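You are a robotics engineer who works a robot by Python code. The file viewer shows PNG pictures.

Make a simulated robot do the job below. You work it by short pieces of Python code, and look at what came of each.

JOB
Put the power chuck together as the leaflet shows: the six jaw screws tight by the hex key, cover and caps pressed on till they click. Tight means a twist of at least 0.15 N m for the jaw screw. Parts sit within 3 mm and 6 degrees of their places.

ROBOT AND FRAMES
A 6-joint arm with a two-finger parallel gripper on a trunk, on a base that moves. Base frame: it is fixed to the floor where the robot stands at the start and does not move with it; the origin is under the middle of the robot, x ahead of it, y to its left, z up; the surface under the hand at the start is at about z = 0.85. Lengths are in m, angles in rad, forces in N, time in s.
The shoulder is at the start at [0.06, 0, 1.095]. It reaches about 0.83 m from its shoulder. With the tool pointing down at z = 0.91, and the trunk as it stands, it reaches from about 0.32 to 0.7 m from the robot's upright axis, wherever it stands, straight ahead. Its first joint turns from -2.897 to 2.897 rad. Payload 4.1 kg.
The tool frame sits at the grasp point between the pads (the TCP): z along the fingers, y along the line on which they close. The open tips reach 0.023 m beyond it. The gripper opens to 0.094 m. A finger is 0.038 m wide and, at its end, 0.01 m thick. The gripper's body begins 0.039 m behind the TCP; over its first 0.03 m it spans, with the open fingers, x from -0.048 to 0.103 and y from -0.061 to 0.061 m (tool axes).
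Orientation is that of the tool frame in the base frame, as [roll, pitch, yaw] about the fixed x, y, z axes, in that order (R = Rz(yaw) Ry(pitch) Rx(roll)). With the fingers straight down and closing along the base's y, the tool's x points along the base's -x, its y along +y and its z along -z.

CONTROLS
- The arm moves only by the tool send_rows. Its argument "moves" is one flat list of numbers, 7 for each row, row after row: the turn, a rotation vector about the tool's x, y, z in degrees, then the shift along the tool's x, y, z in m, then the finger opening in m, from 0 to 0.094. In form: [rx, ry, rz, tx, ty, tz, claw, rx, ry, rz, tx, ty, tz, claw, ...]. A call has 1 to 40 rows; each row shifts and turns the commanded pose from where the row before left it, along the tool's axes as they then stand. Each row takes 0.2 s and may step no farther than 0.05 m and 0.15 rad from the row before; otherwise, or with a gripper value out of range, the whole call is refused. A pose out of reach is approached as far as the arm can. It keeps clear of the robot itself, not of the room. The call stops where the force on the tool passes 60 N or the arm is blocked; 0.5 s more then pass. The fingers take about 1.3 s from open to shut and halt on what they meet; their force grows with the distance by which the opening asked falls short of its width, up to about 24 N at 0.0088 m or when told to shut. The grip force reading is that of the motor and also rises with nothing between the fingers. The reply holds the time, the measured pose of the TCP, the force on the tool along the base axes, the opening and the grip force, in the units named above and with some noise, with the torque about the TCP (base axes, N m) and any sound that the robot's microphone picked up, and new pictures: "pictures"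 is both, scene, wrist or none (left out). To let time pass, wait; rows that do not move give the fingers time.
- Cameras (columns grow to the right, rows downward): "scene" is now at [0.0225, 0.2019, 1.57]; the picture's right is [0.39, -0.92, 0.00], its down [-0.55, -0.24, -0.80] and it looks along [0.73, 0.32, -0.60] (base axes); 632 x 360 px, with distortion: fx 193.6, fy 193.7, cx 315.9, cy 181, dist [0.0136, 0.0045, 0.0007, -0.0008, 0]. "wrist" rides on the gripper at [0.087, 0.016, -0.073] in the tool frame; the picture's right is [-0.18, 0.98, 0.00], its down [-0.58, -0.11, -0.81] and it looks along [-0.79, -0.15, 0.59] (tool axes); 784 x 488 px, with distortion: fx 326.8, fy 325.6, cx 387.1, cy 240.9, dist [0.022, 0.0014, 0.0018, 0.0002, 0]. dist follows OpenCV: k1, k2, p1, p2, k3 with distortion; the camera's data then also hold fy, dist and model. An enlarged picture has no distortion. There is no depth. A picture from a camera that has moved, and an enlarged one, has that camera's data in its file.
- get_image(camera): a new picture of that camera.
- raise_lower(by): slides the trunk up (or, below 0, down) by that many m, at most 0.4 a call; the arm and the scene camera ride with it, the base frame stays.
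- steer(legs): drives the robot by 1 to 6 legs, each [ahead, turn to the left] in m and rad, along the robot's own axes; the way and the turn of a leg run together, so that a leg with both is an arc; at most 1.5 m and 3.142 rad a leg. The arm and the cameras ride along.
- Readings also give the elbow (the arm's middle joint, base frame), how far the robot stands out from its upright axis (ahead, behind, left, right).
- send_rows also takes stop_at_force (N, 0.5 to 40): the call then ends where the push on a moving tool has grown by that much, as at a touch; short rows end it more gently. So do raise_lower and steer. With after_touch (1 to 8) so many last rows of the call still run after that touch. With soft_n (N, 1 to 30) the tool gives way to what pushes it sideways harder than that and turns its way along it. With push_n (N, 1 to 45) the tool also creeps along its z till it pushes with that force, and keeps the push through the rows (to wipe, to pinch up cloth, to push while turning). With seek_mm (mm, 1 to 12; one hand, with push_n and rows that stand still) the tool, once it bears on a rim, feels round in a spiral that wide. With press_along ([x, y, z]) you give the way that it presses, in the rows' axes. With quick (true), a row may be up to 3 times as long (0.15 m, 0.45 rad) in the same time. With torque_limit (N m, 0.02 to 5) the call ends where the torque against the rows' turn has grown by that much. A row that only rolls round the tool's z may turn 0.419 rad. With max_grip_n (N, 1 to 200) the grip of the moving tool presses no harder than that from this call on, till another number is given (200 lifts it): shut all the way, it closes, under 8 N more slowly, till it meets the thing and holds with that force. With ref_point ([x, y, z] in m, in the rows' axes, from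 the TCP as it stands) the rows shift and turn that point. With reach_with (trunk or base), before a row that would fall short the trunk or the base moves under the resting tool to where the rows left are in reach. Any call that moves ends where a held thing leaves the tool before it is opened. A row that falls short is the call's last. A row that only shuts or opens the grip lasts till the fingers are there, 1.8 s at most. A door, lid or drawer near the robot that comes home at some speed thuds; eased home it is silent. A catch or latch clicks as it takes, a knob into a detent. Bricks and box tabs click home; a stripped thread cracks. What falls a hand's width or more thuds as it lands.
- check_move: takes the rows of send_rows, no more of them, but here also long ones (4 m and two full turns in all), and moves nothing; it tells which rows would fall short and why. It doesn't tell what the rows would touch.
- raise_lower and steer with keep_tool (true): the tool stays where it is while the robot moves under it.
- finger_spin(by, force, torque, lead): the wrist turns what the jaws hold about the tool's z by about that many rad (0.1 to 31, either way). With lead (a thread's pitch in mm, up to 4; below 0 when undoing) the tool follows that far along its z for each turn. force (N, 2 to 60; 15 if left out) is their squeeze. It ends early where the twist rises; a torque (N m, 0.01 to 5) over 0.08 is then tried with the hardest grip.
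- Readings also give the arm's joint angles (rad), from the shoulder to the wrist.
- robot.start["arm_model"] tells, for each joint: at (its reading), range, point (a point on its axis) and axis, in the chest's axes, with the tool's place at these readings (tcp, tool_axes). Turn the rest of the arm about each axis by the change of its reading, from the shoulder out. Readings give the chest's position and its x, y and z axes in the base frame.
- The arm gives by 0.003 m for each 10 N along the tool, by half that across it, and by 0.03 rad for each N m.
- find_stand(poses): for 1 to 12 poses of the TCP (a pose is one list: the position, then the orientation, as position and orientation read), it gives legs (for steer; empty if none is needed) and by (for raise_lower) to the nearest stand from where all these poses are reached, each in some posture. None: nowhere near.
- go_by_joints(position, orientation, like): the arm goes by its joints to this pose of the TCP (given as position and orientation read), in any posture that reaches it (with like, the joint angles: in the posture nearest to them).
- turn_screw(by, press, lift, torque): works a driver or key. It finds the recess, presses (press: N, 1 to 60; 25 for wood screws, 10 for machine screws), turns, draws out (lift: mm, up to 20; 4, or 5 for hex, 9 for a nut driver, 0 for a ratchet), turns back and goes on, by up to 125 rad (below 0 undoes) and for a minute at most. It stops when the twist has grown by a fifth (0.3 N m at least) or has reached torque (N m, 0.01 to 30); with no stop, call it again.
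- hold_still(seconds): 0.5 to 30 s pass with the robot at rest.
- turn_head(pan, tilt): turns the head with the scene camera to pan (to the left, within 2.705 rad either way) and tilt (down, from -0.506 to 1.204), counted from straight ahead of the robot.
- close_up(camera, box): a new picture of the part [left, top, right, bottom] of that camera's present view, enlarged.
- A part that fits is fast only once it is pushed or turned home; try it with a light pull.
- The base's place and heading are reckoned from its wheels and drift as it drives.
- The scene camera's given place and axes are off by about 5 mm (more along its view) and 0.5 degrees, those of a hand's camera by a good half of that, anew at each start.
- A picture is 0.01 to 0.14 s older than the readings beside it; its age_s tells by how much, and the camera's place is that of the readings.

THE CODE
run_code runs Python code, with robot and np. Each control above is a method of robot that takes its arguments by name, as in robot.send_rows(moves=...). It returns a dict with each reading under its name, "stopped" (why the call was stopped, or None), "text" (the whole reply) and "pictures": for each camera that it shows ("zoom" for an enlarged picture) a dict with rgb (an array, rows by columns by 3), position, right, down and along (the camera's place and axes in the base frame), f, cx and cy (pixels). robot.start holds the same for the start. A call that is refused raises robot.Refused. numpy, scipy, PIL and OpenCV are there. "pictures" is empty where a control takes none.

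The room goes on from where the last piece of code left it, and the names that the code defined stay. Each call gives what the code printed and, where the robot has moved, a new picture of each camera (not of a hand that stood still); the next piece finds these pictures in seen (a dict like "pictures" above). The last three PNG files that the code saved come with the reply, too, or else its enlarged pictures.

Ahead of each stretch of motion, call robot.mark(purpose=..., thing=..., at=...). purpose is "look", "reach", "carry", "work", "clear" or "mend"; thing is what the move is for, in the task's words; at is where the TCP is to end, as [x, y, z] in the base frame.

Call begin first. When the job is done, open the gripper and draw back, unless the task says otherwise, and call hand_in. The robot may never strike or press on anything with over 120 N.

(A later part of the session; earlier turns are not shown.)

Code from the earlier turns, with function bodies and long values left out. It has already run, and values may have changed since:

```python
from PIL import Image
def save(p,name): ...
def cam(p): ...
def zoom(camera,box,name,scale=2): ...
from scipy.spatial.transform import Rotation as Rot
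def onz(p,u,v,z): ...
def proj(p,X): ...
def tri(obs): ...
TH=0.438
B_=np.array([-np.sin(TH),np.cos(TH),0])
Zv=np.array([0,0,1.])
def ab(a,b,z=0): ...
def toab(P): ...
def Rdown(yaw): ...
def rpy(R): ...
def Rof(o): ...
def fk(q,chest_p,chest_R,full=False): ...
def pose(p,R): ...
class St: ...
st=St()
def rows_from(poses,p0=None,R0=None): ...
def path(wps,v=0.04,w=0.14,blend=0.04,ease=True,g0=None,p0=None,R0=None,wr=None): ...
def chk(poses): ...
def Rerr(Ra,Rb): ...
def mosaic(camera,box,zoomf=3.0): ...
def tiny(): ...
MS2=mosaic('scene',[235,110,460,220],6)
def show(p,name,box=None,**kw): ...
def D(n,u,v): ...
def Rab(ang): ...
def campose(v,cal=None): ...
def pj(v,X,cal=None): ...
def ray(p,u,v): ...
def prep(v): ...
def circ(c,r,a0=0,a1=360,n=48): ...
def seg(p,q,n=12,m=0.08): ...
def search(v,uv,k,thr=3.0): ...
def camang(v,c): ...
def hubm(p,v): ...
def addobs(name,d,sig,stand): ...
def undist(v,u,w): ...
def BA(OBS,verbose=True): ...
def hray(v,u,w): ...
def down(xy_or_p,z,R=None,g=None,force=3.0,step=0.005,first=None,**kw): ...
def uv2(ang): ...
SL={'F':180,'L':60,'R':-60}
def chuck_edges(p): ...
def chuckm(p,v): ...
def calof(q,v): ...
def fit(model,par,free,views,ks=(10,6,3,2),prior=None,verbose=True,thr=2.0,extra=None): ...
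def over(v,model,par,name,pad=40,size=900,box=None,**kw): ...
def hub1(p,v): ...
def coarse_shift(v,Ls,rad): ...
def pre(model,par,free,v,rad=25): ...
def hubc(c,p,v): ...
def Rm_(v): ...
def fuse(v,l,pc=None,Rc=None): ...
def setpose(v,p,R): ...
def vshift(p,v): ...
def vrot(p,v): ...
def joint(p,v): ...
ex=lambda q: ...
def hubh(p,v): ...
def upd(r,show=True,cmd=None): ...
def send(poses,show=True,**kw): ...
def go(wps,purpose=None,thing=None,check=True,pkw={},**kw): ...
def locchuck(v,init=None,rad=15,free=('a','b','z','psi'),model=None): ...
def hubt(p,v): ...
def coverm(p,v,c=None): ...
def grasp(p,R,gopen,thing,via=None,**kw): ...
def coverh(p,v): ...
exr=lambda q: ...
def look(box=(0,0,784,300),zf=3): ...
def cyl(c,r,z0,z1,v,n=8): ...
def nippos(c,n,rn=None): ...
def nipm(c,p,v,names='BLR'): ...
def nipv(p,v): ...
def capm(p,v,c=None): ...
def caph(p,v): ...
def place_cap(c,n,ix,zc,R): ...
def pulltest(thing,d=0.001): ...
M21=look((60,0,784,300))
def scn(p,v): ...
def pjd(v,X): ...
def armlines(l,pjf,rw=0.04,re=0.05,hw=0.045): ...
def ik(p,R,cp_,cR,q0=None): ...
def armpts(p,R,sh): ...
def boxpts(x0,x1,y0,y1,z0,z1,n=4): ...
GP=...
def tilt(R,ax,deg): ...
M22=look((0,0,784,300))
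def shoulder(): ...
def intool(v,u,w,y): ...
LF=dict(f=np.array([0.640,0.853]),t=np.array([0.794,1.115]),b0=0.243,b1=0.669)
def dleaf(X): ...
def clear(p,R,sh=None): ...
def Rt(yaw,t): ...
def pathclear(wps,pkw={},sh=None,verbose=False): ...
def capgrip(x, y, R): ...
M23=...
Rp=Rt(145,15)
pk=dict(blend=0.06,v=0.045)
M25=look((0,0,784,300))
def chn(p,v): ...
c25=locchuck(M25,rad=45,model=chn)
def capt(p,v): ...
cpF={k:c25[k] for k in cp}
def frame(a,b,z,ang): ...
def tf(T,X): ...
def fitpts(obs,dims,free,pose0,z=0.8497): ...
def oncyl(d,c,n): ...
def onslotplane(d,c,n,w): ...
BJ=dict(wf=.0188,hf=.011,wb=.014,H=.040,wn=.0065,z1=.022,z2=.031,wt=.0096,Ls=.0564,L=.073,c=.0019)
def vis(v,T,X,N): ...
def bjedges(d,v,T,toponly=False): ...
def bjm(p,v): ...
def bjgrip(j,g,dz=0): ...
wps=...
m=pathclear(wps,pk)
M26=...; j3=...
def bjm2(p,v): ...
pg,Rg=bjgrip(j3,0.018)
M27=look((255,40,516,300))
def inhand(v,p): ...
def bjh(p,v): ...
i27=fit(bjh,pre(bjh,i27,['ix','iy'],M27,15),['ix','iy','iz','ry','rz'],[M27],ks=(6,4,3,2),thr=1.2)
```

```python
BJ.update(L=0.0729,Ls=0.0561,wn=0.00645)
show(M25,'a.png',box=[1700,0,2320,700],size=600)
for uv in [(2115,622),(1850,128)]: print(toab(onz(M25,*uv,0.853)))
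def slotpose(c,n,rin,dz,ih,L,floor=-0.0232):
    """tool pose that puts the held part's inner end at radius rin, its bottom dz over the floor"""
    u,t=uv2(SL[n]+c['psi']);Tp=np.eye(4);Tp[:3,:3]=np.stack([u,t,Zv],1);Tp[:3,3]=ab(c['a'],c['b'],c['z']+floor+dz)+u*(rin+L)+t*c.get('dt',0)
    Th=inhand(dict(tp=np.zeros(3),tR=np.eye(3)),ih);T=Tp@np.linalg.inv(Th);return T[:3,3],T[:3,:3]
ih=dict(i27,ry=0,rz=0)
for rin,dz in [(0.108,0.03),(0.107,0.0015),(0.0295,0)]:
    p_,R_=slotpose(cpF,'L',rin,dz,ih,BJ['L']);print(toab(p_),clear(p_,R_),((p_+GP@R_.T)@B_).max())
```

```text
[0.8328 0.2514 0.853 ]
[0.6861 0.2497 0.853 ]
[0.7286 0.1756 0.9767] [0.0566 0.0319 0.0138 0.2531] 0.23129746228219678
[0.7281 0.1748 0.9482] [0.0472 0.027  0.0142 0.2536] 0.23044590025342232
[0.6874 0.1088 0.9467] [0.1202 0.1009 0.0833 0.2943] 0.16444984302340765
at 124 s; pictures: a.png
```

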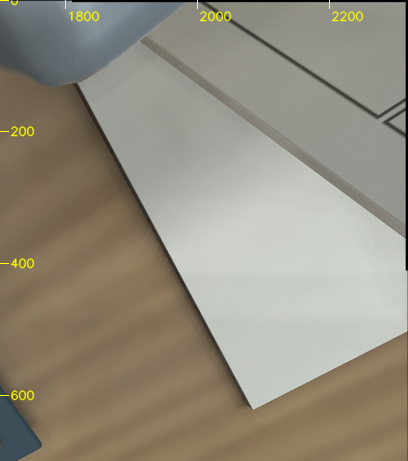

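```python
LF.update(b0=0.248)
ph,Rh=slotpose(cpF,'L',0.105,0.032,ih,BJ['L'])
wps=[(pg+[0,0,0.10],Rg,0.0),(ab(0.94,0.52,1.06),Rab(168),0.0),(ab(0.93,0.10,1.06),Rab(185),0.0),(ab(0.76,0.09,1.04),Rab(228),0.0),(ph+ab(-0.003,-0.008,0.025),Rh,0.0),(ph,Rh,0.0)]
pk=dict(blend=0.06,v=0.04)
m=pathclear(wps,pk)
if m>12:
    r=go(wps,'carry','base jaw',pkw=pk)
    M28=look((0,0,784,300))
    c28=locchuck(M28,cpF,rad=30)
    i28=fit(bjh,pre(bjh,i27,['ix','iy'],M28,8),['ix','iy','iz','ry','rz'],[M28],ks=(6,4,3,2),thr=1.2)
    over(M28,lambda p,v:chuckm(c28,v)+bjh(i28,v),c28,'a.png',size=1200,gamma=0.6,box=[400,0,1900,850])
```

```text
rows 27 min clearance [forearm,hand,gripper,wall] mm [57. 40. 22. 46.] at rows [ 0 26 26  5]
t 129.7 ab [0.7286 0.1735 0.9783] F [-0.1 -0.4 -5.6] T [-0.11  0.03  0.02] w 0.028 gf 24.0 |  
   meas-cmd mm [ 1.6  0.5 -0.4] deg [ 0.04  0.32 -0.08] q [0.543, 0.225, 0.0, 2.527, -0.003, 0.394, -1.555]
fit: a=0.66190(0.00017), b=0.06852(0.00013), z=0.92093(0.00029), psi=-1.61769(0.05734) | n,med px [(44, 0.28)]
fit: ix=-0.05536(0.00010), iy=-0.00026(0.00007), iz=0.05037(0.00012), ry=0.00033(0.00144), rz=0.00555(0.00189) | n,med px [(72, 0.31)]
at 130 s; pictures: scene, wrist, c.png, a.png
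```

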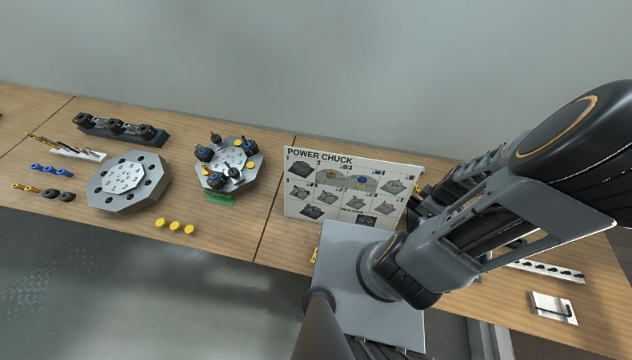

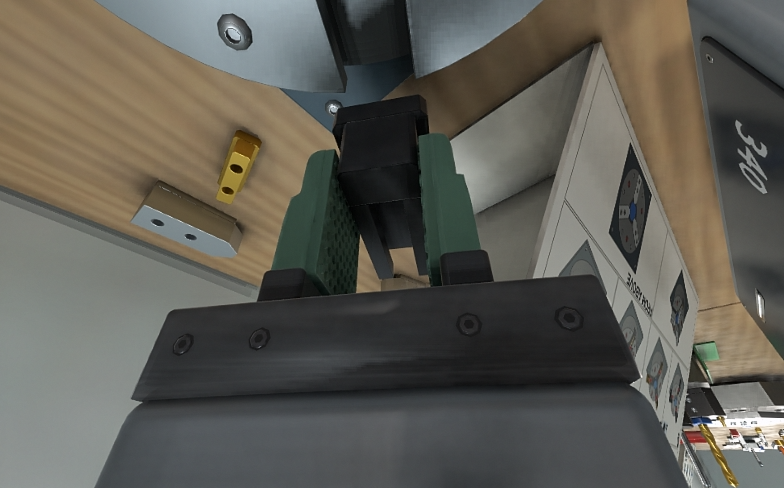

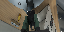

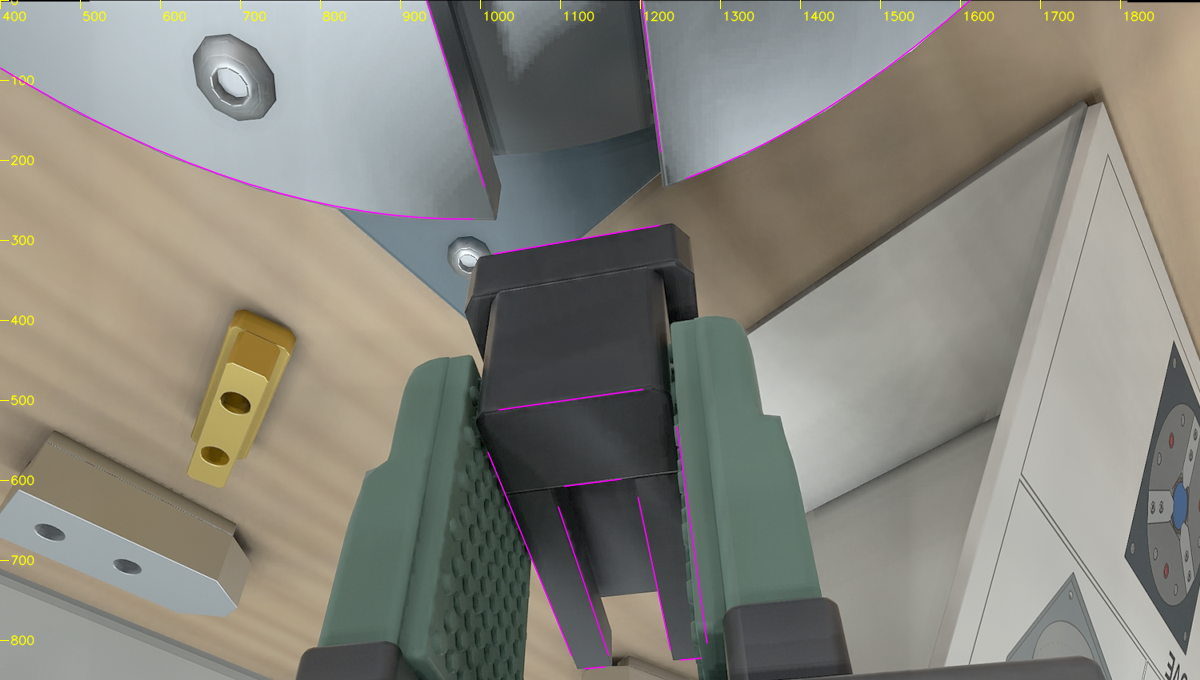

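```python
def slotm(n):
    def m(p,v):
        E=chuck_edges(p);C=ab(p['a'],p['b'],p['z']);an=np.degrees(TH)+SL[n]+p['psi']
        return list(E.values())+([circ(C-Zv*0.0232,0.1049,an-5,an+5,10)] if v.get('floor',True) else [])
    return m
def locslot(v,n,init,rad=15,zs=0.0005):
    q=pre(chuckm,init,['a','b'],v,rad);return fit(slotm(n),q,['a','b','z','psi'],[v],ks=(5,3,2),prior={'z':(0.9196,zs*0.4),'psi':(init['psi'],0.08)})
def relpose(v,c,n,ih,L,floor=-0.0232):
    u,t=uv2(SL[n]+c['psi']);T=inhand(v,ih);X=tf(T,[-L,0,0])[0]-ab(c['a'],c['b'],c['z']+floor);x=T[:3,0];y=T[:3,1]
    print('inner end: r %.2f  t %.2f  dz %.2f mm | yaw %.2f pitch(outer end up) %.2f roll %.2f deg'%(X@u*1e3,X@t*1e3,X[2]*1e3,np.degrees(np.arcsin(x@t)),np.degrees(np.arcsin(x[2])),np.degrees(np.arcsin(y[2]))))
    return np.array([X@u,X@t,X[2]])
c28=locslot(M28,'L',cpF,25)
ih=dict(i28,rz=0.002,ry=0.001);relpose(M28,c28,'L',ih,BJ['L'])
p1,R1=slotpose(c28,'L',0.108,0.028,ih,BJ['L']);p2,R2=slotpose(c28,'L',0.108,0.0025,ih,BJ['L'])
robot.mark(purpose='carry',thing='base jaw',at=[float(x) for x in p2])
r=send(path([(p1,R1,0.0),(p2,R2,0.0)],v=0.005,blend=0.002,ease=False),stop_at_force=4)
M29=look((0,0,784,300));M29['floor']=False
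c29=locslot(M29,'L',c28)
i29=fit(bjh,i28,['ix','iy','iz','ry','rz'],[M29],ks=(4,3,2),thr=1.2);relpose(M29,c29,'L',i29,BJ['L'])
over(M29,lambda p,v:slotm('L')(c29,v)+bjh(i29,v),c29,'a.png',size=1200,gamma=0.6,box=[600,0,1700,850])
```

```text
fit: a=0.66271(0.00010), b=0.06910(0.00007), z=0.91955(0.00015), psi=-1.61981(0.05236) | n,med px [(54, 0.31)]
inner end: r 105.52  t -0.79  dz 31.77 mm | yaw -0.18 pitch(outer end up) -0.07 roll 0.27 deg
t 131.5 ab [0.7279 0.1757 0.9484] F [-0.3  0.9 -6.2] T [-0.07  0.09  0.01] w 0.028 gf 23.8 |  
fit: a=0.66244(0.00012), b=0.06866(0.00010), z=0.91984(0.00015), psi=-1.49355(0.04412) | n,med px [(53, 0.68)]
fit: ix=-0.05549(0.00011), iy=-0.00031(0.00006), iz=0.05046(0.00012), ry=0.00026(0.00147), rz=0.00769(0.00176) | n,med px [(71, 0.21)]
inner end: r 108.15  t 0.27  dz 1.73 mm | yaw -0.60 pitch(outer end up) 0.09 roll -0.12 deg
at 132 s; pictures: scene, wrist, c.png, a.png
```

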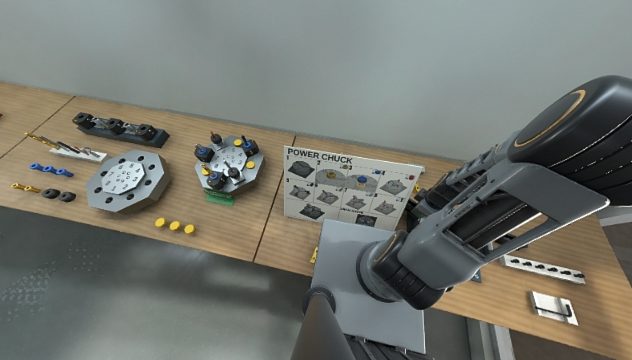

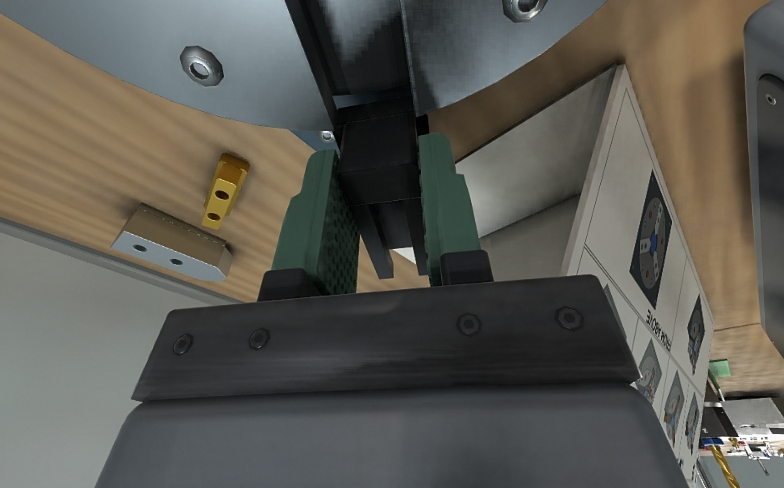

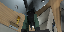

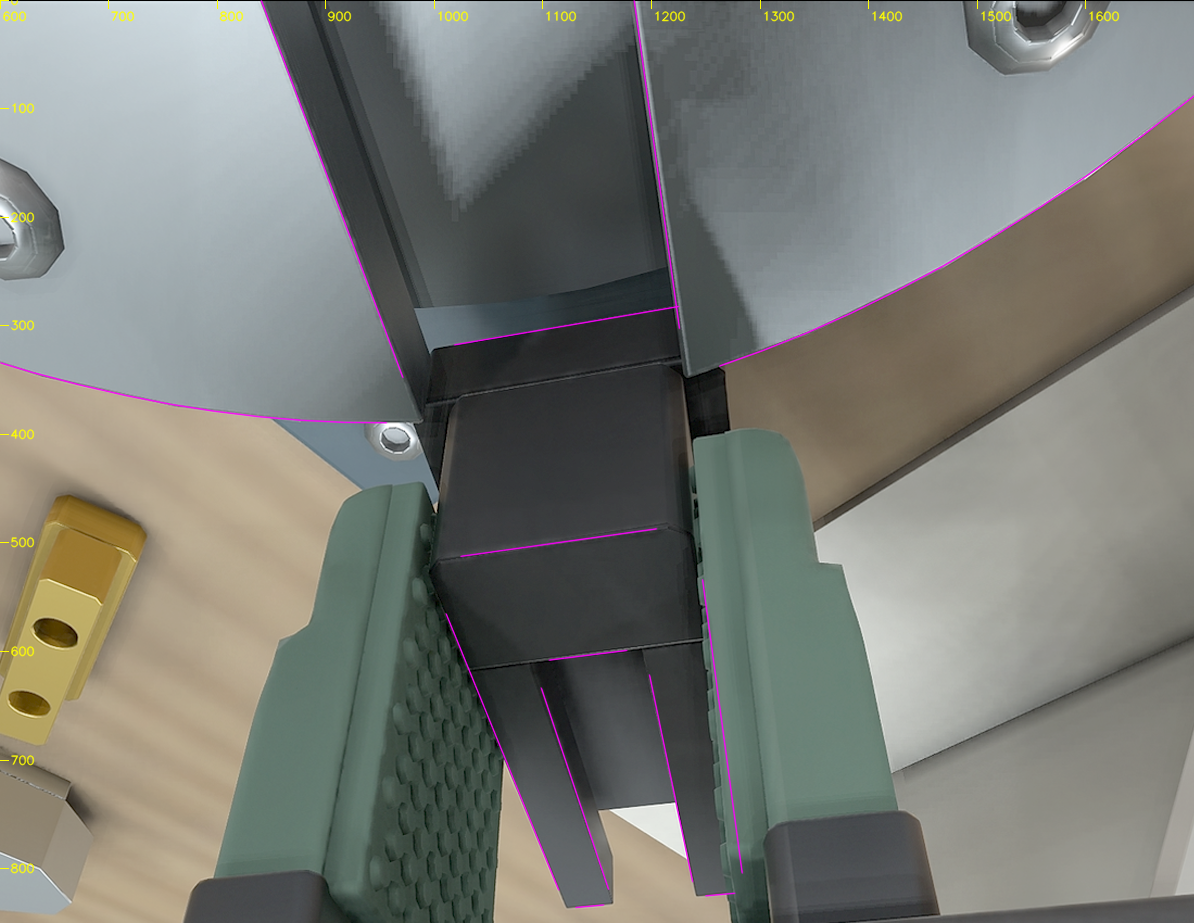

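```python
u,t=uv2(SL['L']+c29['psi'])
R3=tilt(st.R,Zv,0.2)
p0=st.p-t*0.0002
robot.mark(purpose='work',thing='base jaw',at=[float(x) for x in p0-u*0.0785])
def uf(r,u,t): 
    F=np.array(r.get('mean force',r['contact_force']));T=np.array(r['torque']);print('   F out/t/z',np.array([F@u,F@t,F[2]]).round(1),'T',np.array([T@u,T@t,T[2]]).round(2))
r=send([(p0-u*d,R3,0.0) for d in (0.002,0.0035,0.005,0.0065,0.008)],stop_at_force=3);uf(r,u,t)
print('moved in',((p0-st.mp)@u*1000).round(1))
```

```text
t 132.8 ab [0.727  0.1725 0.949 ] F [ 0.1  0.6 -6.7] T [-0.03  0.04  0.  ] w 0.028 gf 24.1 | stopped in row 4: the force on the tool changed by as much as was asked; the commanded pose now lies on the ro 
   F out/t/z [ 0.6  0.3 -6.7] T [0.02 0.04 0.  ]
moved in 3.2
at 133 s; pictures: scene, wrist
```

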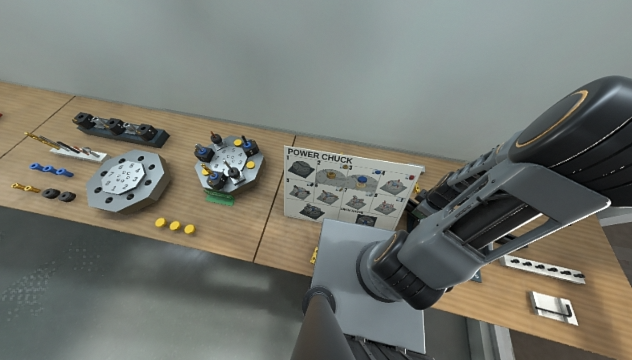

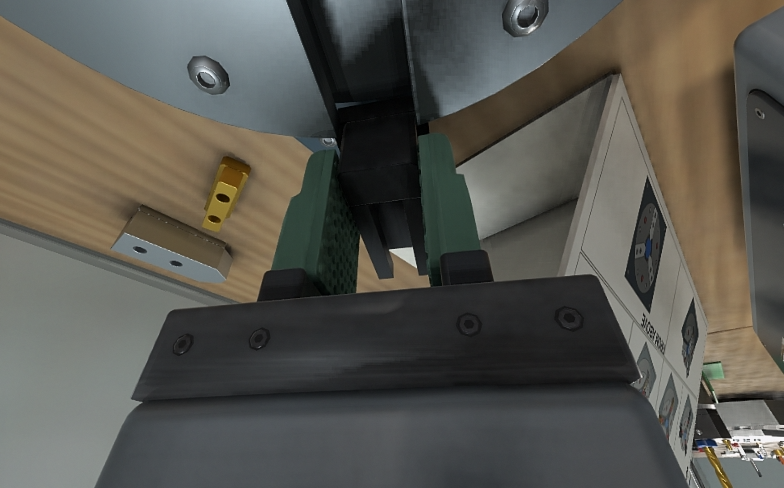

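```python
M30=look((130,0,650,300));M30['floor']=False
c30=locslot(M30,'L',c29)
i30=fit(bjh,dict(i29,rz=0.002),['ix','iy','iz','ry'],[M30],ks=(4,3,2),thr=1.2);x=relpose(M30,c30,'L',i30,BJ['L'])
over(M30,lambda p,v:slotm('L')(c30,dict(v,floor=True))[:]+bjh(i30,v),c30,'a.png',size=1000,gamma=0.5,box=[560,200,940,480])
```

```text
fit: a=0.66301(0.00010), b=0.06832(0.00011), z=0.91984(0.00016), psi=-1.45752(0.04730) | n,med px [(50, 0.59)]
fit: ix=-0.05536(0.00011), iy=-0.00021(0.00005), iz=0.05037(0.00013), ry=0.00022(0.00152) | n,med px [(65, 0.21)]
inner end: r 104.62  t -0.15  dz 1.85 mm | yaw 0.16 pitch(outer end up) -0.02 roll -0.08 deg
at 133 s; pictures: c.png, a.png
```

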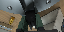

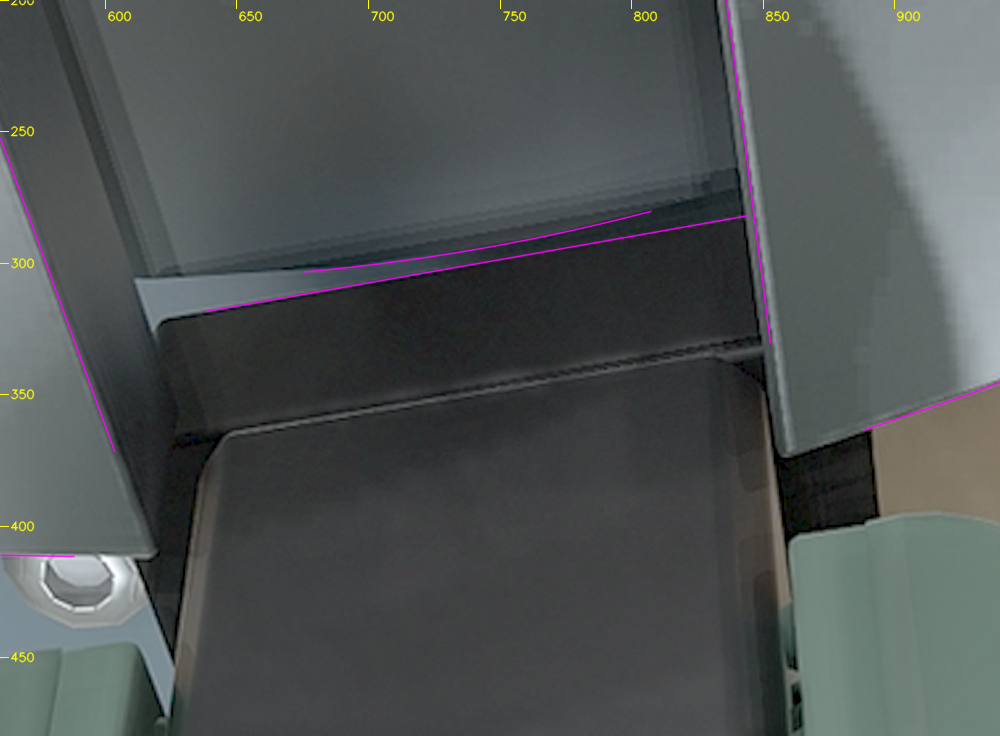

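```python
p0=st.p.copy()
r=send([(p0-u*a-Zv*b,st.R,0.0) for a,b in ((0.001,0.0005),(0.0013,0.0013),(0.0018,0.002),(0.003,0.002),(0.003,0.002))]);uf(r,u,t)
print('moved',((p0-st.mp)@u*1000).round(1),((p0-st.mp)[2]*1000).round(1))
pc=st.p.copy()
M31=look((130,0,650,300));M31['floor']=False
c31=locslot(M31,'L',c30)
i31=fit(bjh,i30,['ix','iy','iz','ry'],[M31],ks=(4,3,2),thr=1.2);x=relpose(M31,c31,'L',i31,BJ['L'])
```

```text
t 133.9 ab [0.7256 0.173  0.9474] F [ 4.7  8.3 -3.8] T [ 0.15 -0.11  0.16] w 0.028 gf 24.1 |  
   F out/t/z [ 9.5  0.4 -3.8] T [-0.02 -0.18  0.16]
moved 0.2 1.5
fit: a=0.66283(0.00011), b=0.06866(0.00012), z=0.91979(0.00016), psi=-1.40301(0.04969) | n,med px [(48, 0.74)]
fit: ix=-0.05535(0.00012), iy=-0.00020(0.00005), iz=0.05035(0.00013), ry=-0.00000(0.00151) | n,med px [(60, 0.22)]
inner end: r 104.42  t 0.29  dz -0.06 mm | yaw 0.40 pitch(outer end up) 0.31 roll -0.17 deg
at 134 s; pictures: scene, wrist, c.png
```

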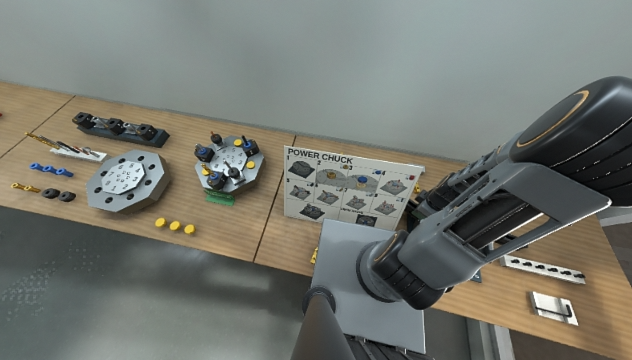

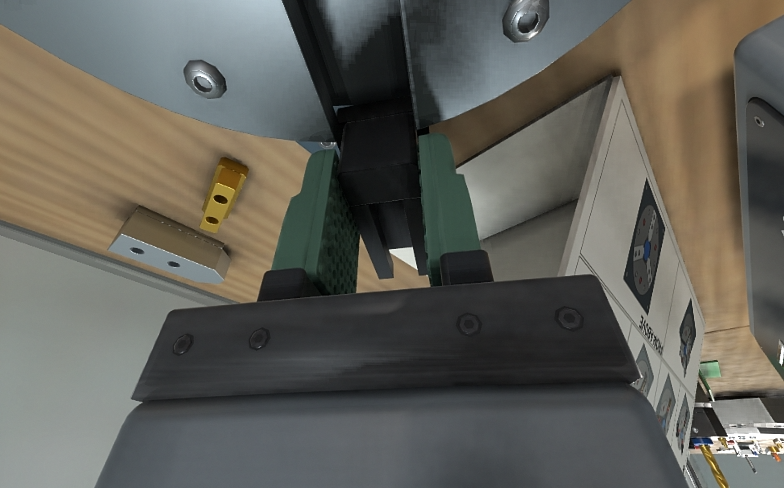

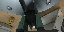

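```python
p0=st.p.copy()
r=send([(p0-u*a-Zv*b,st.R,0.0) for a,b in ((-0.0007,0.0005),(-0.0007,0.001),(-0.0007,0.001),(-0.0007,0.001))]);uf(r,u,t)
M32=look((130,0,650,300));M32['floor']=False
c32=locslot(M32,'L',c30)
i32=fit(bjh,i30,['ix','iy','iz','ry'],[M32],ks=(4,3,2),thr=1.2);x=relpose(M32,c32,'L',i32,BJ['L'])
over(M32,lambda p,v:slotm('L')(c32,dict(v,floor=True))[:]+bjh(i32,v),c32,'a.png',size=1000,gamma=0.5,box=[560,200,940,480])
```

```text
t 134.8 ab [0.725  0.1712 0.9462] F [-0.1 -0.2 -3.8] T [-0.07  0.09 -0.01] w 0.028 gf 24.2 |  ['mean force: [-0.24, 0.35, -3.49]']
   F out/t/z [ 0.3  0.3 -3.5] T [ 0.04  0.1  -0.01]
fit: a=0.66237(0.00009), b=0.06853(0.00010), z=0.91981(0.00013), psi=-1.43056(0.04599) | n,med px [(52, 0.37)]
fit: ix=-0.05541(0.00012), iy=-0.00022(0.00005), iz=0.05037(0.00013), ry=-0.00061(0.00140) | n,med px [(65, 0.25)]
inner end: r 102.62  t 0.33  dz -1.32 mm | yaw 0.08 pitch(outer end up) -0.06 roll -0.05 deg
at 135 s; pictures: scene, wrist, c.png, a.png
```

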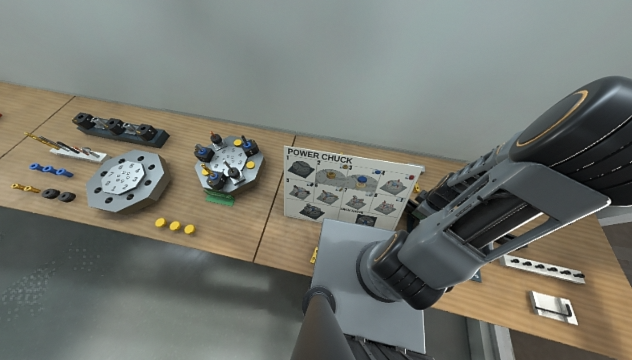

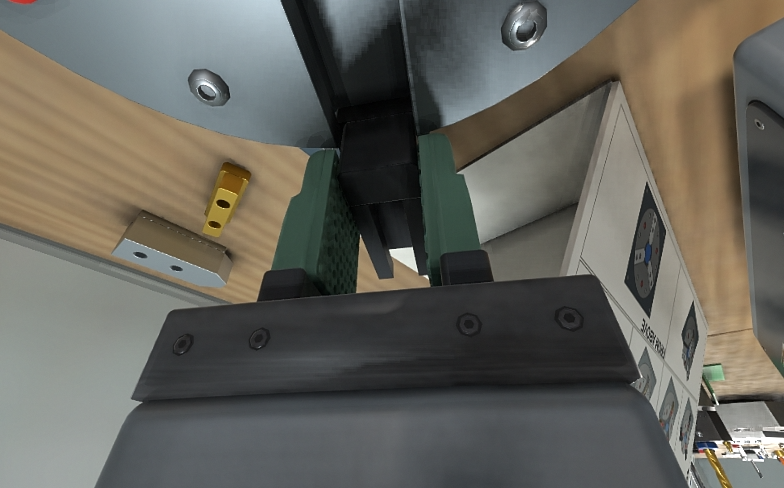

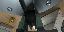

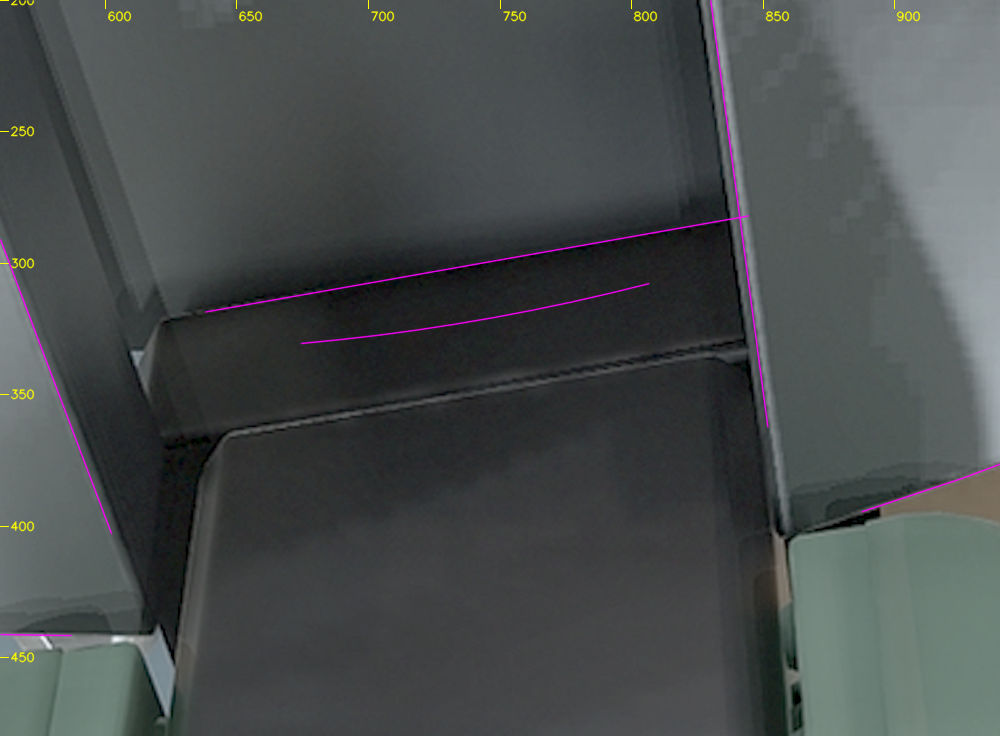

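```python
u,t=uv2(SL['L']-1.52)
p0=st.p.copy()
ps=[(p0-u*d+Zv*min(0.0009,d*0.2)-t*0.0002,st.R,0.0) for d in np.r_[0.003,np.arange(0.008,0.069,0.005),0.071,0.073,0.075,0.077]]
r=send(ps,stop_at_force=9);uf(r,u,t);print('moved',((p0-st.mp)@u*1000).round(1))
M33=look((0,0,784,300));M33['floor']=False
c33=locslot(M33,'L',c32)
i33=fit(bjh,i32,['ix','iy','iz','ry'],[M33],ks=(4,3,2),thr=1.2);x=relpose(M33,c33,'L',i33,BJ['L'],floor=-0.0245)
over(M33,lambda p,v:chuckm(c33,v)+bjh(i33,v),c33,'a.png',size=1200,gamma=0.7,box=[300,0,2000,850])
```

```text
t 139.2 ab [0.6873 0.1085 0.9468] F [ 1.8  1.6 -2.6] T [-0.03  0.06  0.02] w 0.028 gf 24.0 | stopped in row 18: the force on the tool changed by as much as was asked; the commanded pose now lies on the r 
   F out/t/z [ 2.3 -0.7 -2.6] T [0.03 0.05 0.02]
moved 73.0
fit: a=0.66318(0.00007), b=0.06847(0.00007), z=0.92065(0.00005), psi=-1.45278(0.05765) | n,med px [(73, 0.49)]
fit: ix=-0.05551(0.00051), iy=-0.00025(0.00007), iz=0.05042(0.00022), ry=-0.00162(0.00351) | n,med px [(55, 0.17)]
inner end: r 29.53  t 0.08  dz 0.06 mm | yaw 0.23 pitch(outer end up) 0.12 roll -0.07 deg
at 139 s; pictures: scene, wrist, c.png, a.png
```

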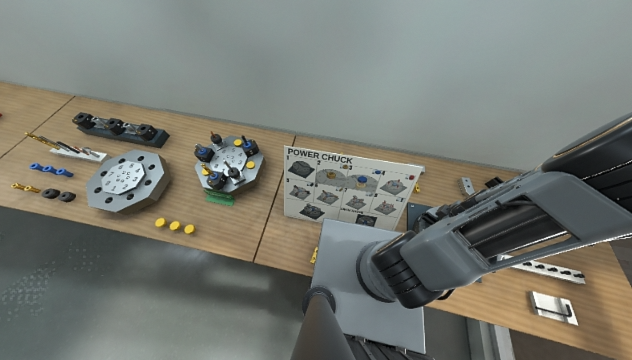

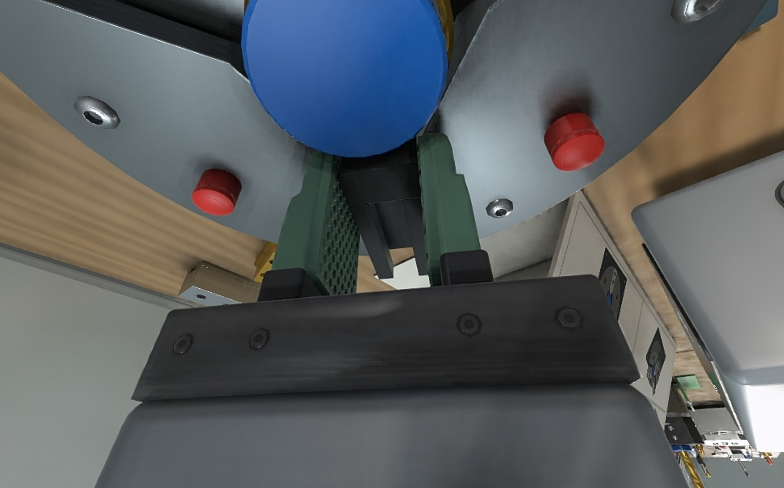

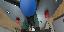

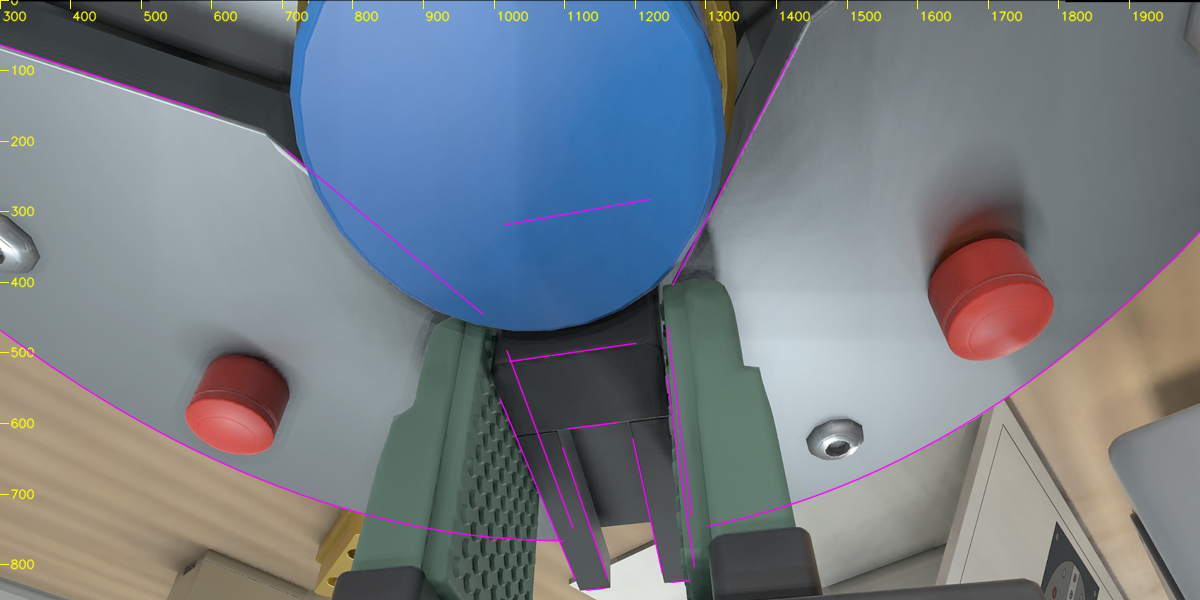

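```python
def pose2(v,uv_open,uv_closed,z):
    a=toab(onz(v,*uv_open,z));b=toab(onz(v,*uv_closed,z));return dict(a=a[0],b=a[1],z=0.8497,ang=np.degrees(np.arctan2(a[1]-b[1],a[0]-b[0])))
j1=pose2(MS2,(1073/1.00521,124/1.00521),(1140/1.00521,191/1.00521),0.8897);print(j1)
j1=fit(bjm,pre(bjm,j1,['a','b'],M21,25),['a','b','ang'],[M21],ks=(8,5,3),thr=1.2)
cpA=dict(a=0.659,b=0.075,psi=-1.25);cpF.update(a=0.6627,b=0.0686,psi=-1.5,z=0.9197)
def redrift(o,c0,c1):
    d=np.radians(c1['psi']-c0['psi']);x=np.array([o['a']-c0['a'],o['b']-c0['b']]);x=np.array([[np.cos(d),-np.sin(d)],[np.sin(d),np.cos(d)]])@x
    o=dict(o);o['a'],o['b']=c1['a']+x[0],c1['b']+x[1]
    if 'ang' in o: o['ang']+=c1['psi']-c0['psi']
    return o
j1F=redrift(j1,cpA,cpF);pg,Rg=bjgrip(j1F,0.026);print(j1F,toab(pg),np.linalg.norm(pg+Zv*0.177-shoulder()))
robot.mark(purpose='clear',thing='base jaw',at=[float(x) for x in st.p+[0,0,0.04]])
r=send([(st.p,st.R,0.040)],show=False)
wps=[(st.p+[0,0,0.045],st.R,0.044),(ab(0.80,-0.04,0.995),Rab(228),0.046),(pg+[0,0,0.05],Rg,0.046)]
r=go(wps,'reach','second base jaw',pkw=pk)
M34=look((130,0,650,300))
j1F=fit(bjm,pre(bjm,j1F,['a','b'],M34,30),['a','b','ang'],[M34],ks=(8,5,3,2))
over(M34,bjm,j1F,'a.png',size=800,gamma=0.6,pad=80)
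```

```text
{'a': np.float64(0.949280321330852), 'b': np.float64(-0.1450843966865616), 'z': 0.8497, 'ang': np.float64(39.29331847241104)}
Traceback (most recent call last):
  File "code81", line 5, in <module>
    j1=fit(bjm,pre(bjm,j1,['a','b'],M21,25),['a','b','ang'],[M21],ks=(8,5,3),thr=1.2)
  File "code28", line 22, in fit
    sol=least_squares(res,[par[k_] for k_ in free],x_scale='jac')
  File "code28", line 15, in res
    out.append((((uv-e)*n).sum(1))[ok]*v.get('wt',1))
                  ~~^~
ValueError: operands could not be broadcast together with shapes (108,2) (118,2)
at 139 s; pictures: none, as the robot has not moved
```

```python
VC={'mode':None,'rec':[],'i':0}
def vis(v,T,X,N):
    if VC['mode']=='play': VC['i']+=1; return VC['rec'][VC['i']-1]
    o=np.linalg.inv(T)@np.r_[campose(v)[0],1];b=any((o[:3]-np.mean(X,0))@np.array(n)>0.002 for n in N)
    if VC['mode']=='rec': VC['rec'].append(b)
    return b
def frozen(model):
    store={}
    def m(p,v):
        k=id(v)
        if k in store: VC.update(mode='play',rec=store[k],i=0)
        else: store[k]=[];VC.update(mode='rec',rec=store[k])
        try: return model(p,v)
        finally: VC['mode']=None
    return m
_fit,_pre=fit,pre
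def fit(model,*a,**k): return _fit(frozen(model),*a,**k)
def pre(model,*a,**k): return _pre(frozen(model),*a,**k)
j1=fit(bjm,pre(bjm,j1,['a','b'],M21,25),['a','b','ang'],[M21],ks=(8,5,3),thr=1.2)
cpA=dict(a=0.659,b=0.075,psi=-1.25);cpF.update(a=0.6627,b=0.0686,psi=-1.5,z=0.9197)
def redrift(o,c0,c1):
    d=np.radians(c1['psi']-c0['psi']);x=np.array([o['a']-c0['a'],o['b']-c0['b']]);x=np.array([[np.cos(d),-np.sin(d)],[np.sin(d),np.cos(d)]])@x
    o=dict(o);o['a'],o['b']=c1['a']+x[0],c1['b']+x[1]
    if 'ang' in o: o['ang']+=c1['psi']-c0['psi']
    return o
j1F=redrift(j1,cpA,cpF);pg,Rg=bjgrip(j1F,0.026);print(j1F,toab(pg),np.linalg.norm(pg+Zv*0.177-shoulder()))
robot.mark(purpose='clear',thing='base jaw',at=[float(x) for x in st.p+[0,0,0.04]])
r=send([(st.p,st.R,0.040)],show=False)
wps=[(st.p+[0,0,0.045],st.R,0.044),(ab(0.80,-0.04,0.995),Rab(228),0.046),(pg+[0,0,0.05],Rg,0.046)]
r=go(wps,'reach','second base jaw',pkw=pk)
M34=look((130,0,650,300))
j1F=fit(bjm,pre(bjm,j1F,['a','b'],M34,30),['a','b','ang'],[M34],ks=(8,5,3,2))
over(M34,bjm,j1F,'a.png',size=800,gamma=0.6,pad=80)
```

```text
fit: a=0.94412(0.00020), b=-0.14225(0.00024), ang=41.01578(0.37457) | n,med px [(57, 0.28)]
{'a': np.float64(0.9468699791410674), 'b': np.float64(-0.1498904007689239), 'z': 0.8497, 'ang': np.float64(40.76577825097071)} [ 0.9113 -0.1805  0.8992] 0.6455522682047499
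t 142.7 ab [ 0.9094 -0.1821  0.9486] F [-0.3 -0.1 -1.1] T [-0.01  0.02  0.01] w 0.0457 gf 0.1 |  
   meas-cmd mm [-1.9 -1.6 -0.6] deg [ 0.01  0.03 -0.28] q [0.88, 1.306, 0.0, 0.606, -0.002, 1.232, -1.585]
fit: a=0.94878(0.00004), b=-0.14788(0.00005), ang=40.60958(0.08253) | n,med px [(94, 0.14)]
at 143 s; pictures: scene, wrist, c.png, a.png
```

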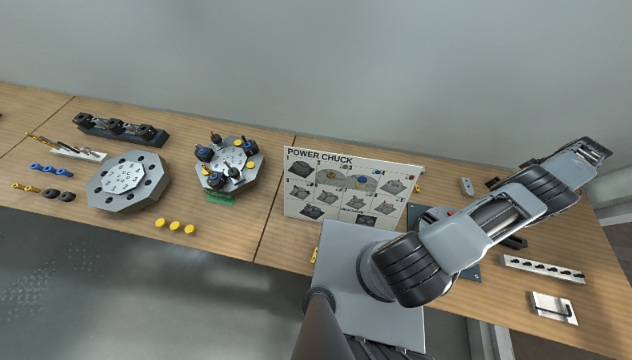

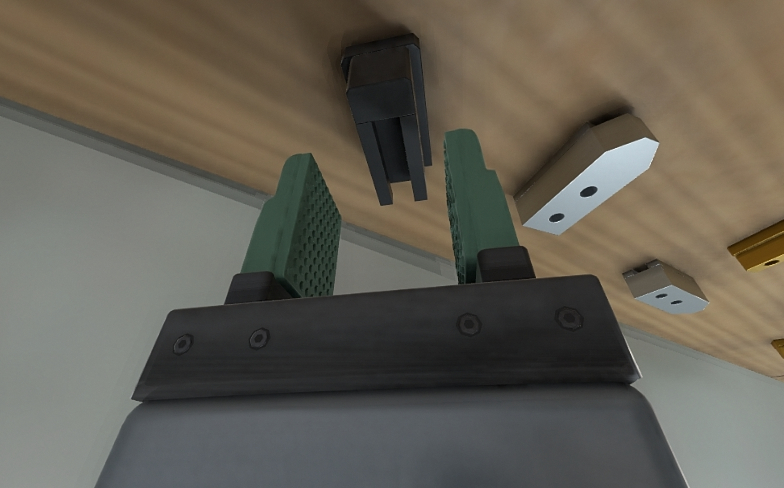

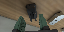

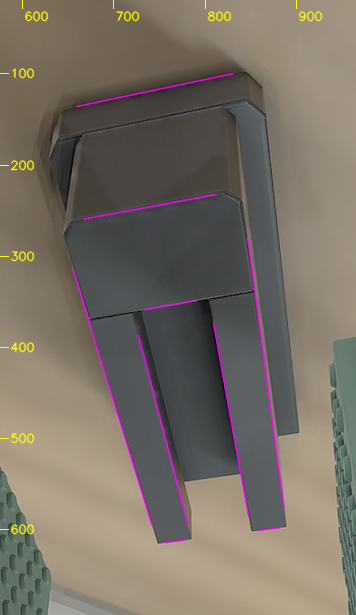

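```python
FLOOR=-0.0245
pg,Rg=bjgrip(j1F,0.019)
r=grasp(pg,Rg,0.042,'second base jaw')
M35=look((255,40,516,300))
i35=dict(ix=-0.054,iy=0,iz=0.0495,rx=0,ry=0,rz=0)
i35=fit(bjh,pre(bjh,i35,['ix','iy'],M35,15),['ix','iy','iz','ry'],[M35],ks=(6,4,3,2),thr=1.2)
ih=dict(i35,ry=0,rz=0.001)
ph,Rh=slotpose(cpF,'R',0.111,0.007,ih,BJ['L'],FLOOR)
wps=[(pg+ab(-0.01,0.01,0.08),Rg,0.0),(ph+ab(0.012,-0.015,0.06),Rh,0.0),(ph+[0,0,0.02],Rh,0.0),(ph,Rh,0.0)]
r=go(wps,'carry','second base jaw',pkw=dict(blend=0.04,v=0.04))
M36=look((0,0,784,300))
c36=locslot(M36,'R',cpF,30)
i36=fit(bjh,ih,['ix','iy','iz','ry'],[M36],ks=(4,3,2),thr=1.2);x=relpose(M36,c36,'R',i36,BJ['L'],FLOOR)
over(M36,lambda p,v:slotm('R')(c36,v)+bjh(i36,v),c36,'a.png',size=1100,gamma=0.6,box=[400,0,1900,850])
```

```text
t 144.8 ab [ 0.9081 -0.1826  0.9004] F [-0.8  2.3  0.7] T [-0.02  0.01  0.04] w 0.0282 gf 23.6 |  
fit: ix=-0.05337(0.00012), iy=-0.00024(0.00004), iz=0.05056(0.00013), ry=0.00490(0.00136) | n,med px [(67, 0.31)]
t 149.0 ab [ 0.7252 -0.0473  0.9535] F [-0.4  0.7 -5.6] T [0.1  0.04 0.  ] w 0.0282 gf 24.1 |  
   meas-cmd mm [ 0.  -1.3  0.8] deg [-0.09  0.13  0.45] q [1.011, 0.606, 0.0, 1.955, -0.002, 0.583, 0.056]
fit: a=0.66336(0.00008), b=0.06903(0.00011), z=0.91955(0.00016), psi=-1.42871(0.05320) | n,med px [(43, 0.32)]
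fit: ix=-0.05355(0.00011), iy=-0.00026(0.00005), iz=0.05068(0.00013), ry=0.00162(0.00127) | n,med px [(56, 0.21)]
inner end: r 111.94  t -1.47  dz 7.70 mm | yaw 0.48 pitch(outer end up) -0.17 roll -0.10 deg
at 149 s; pictures: scene, wrist, c.png, a.png
```

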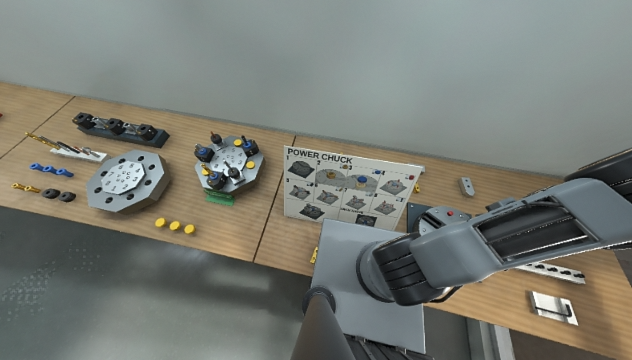

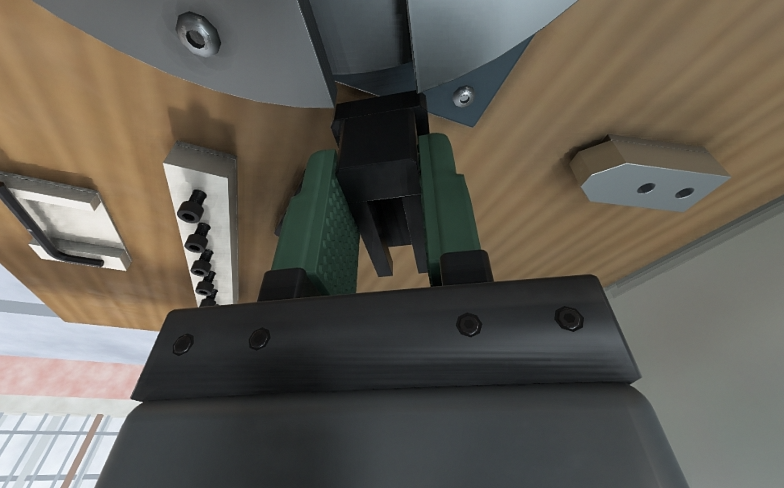

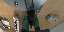

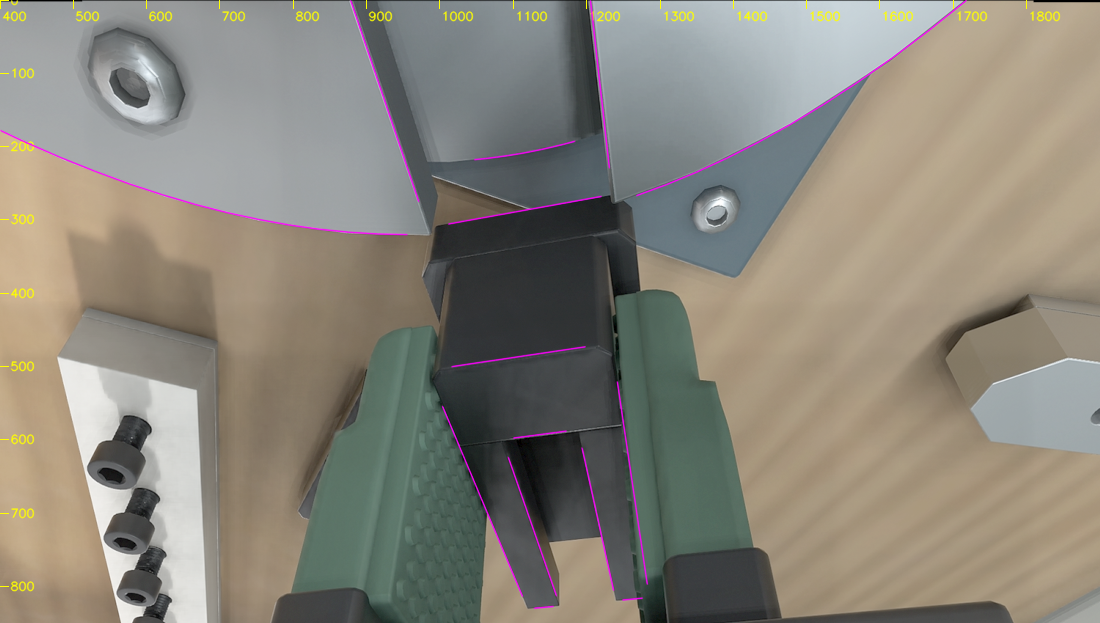

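```python
def enter(c,n,ih,L,floor,seq,thing,**kw):
    u,t=uv2(SL[n]+c['psi'])
    ps=[slotpose(c,n,a/1000,b/1000,ih,L,floor)+(0.0,) for a,b in seq]
    robot.mark(purpose='work',thing=thing,at=[float(x) for x in ps[-1][0]])
    r=send(ps,**kw);uf(r,u,t);return r
ih=dict(i36,ry=0.001,rz=0.001)
r=enter(c36,'R',ih,BJ['L'],FLOOR,[(108.5,4.5),(106,2.3),(104.2,1.7),(103.4,1.0),(103.2,0.3),(103,-0.4),(102.5,-0.6),(102.5,-0.6)],'second base jaw')
M37=look((130,0,650,300));M37['floor']=False
c37=locslot(M37,'R',c36)
i37=fit(bjh,i36,['ix','iy','iz','ry'],[M37],ks=(4,3,2),thr=1.2);x=relpose(M37,c37,'R',i37,BJ['L'],FLOOR)
```

```text
t 150.6 ab [ 0.7226 -0.0376  0.9461] F [-0.6  0.4 -2.3] T [0.15 0.08 0.01] w 0.0282 gf 24.2 |  
   F out/t/z [-0.6 -0.3 -2.3] T [0.   0.16 0.01]
fit: a=0.66352(0.00007), b=0.06899(0.00016), z=0.91945(0.00017), psi=-1.43151(0.05134) | n,med px [(51, 0.47)]
fit: ix=-0.05348(0.00013), iy=-0.00025(0.00005), iz=0.05067(0.00013), ry=0.00232(0.00137) | n,med px [(56, 0.23)]
inner end: r 102.13  t 0.19  dz 0.30 mm | yaw -0.01 pitch(outer end up) -0.01 roll -0.06 deg
at 151 s; pictures: scene, wrist, c.png
```

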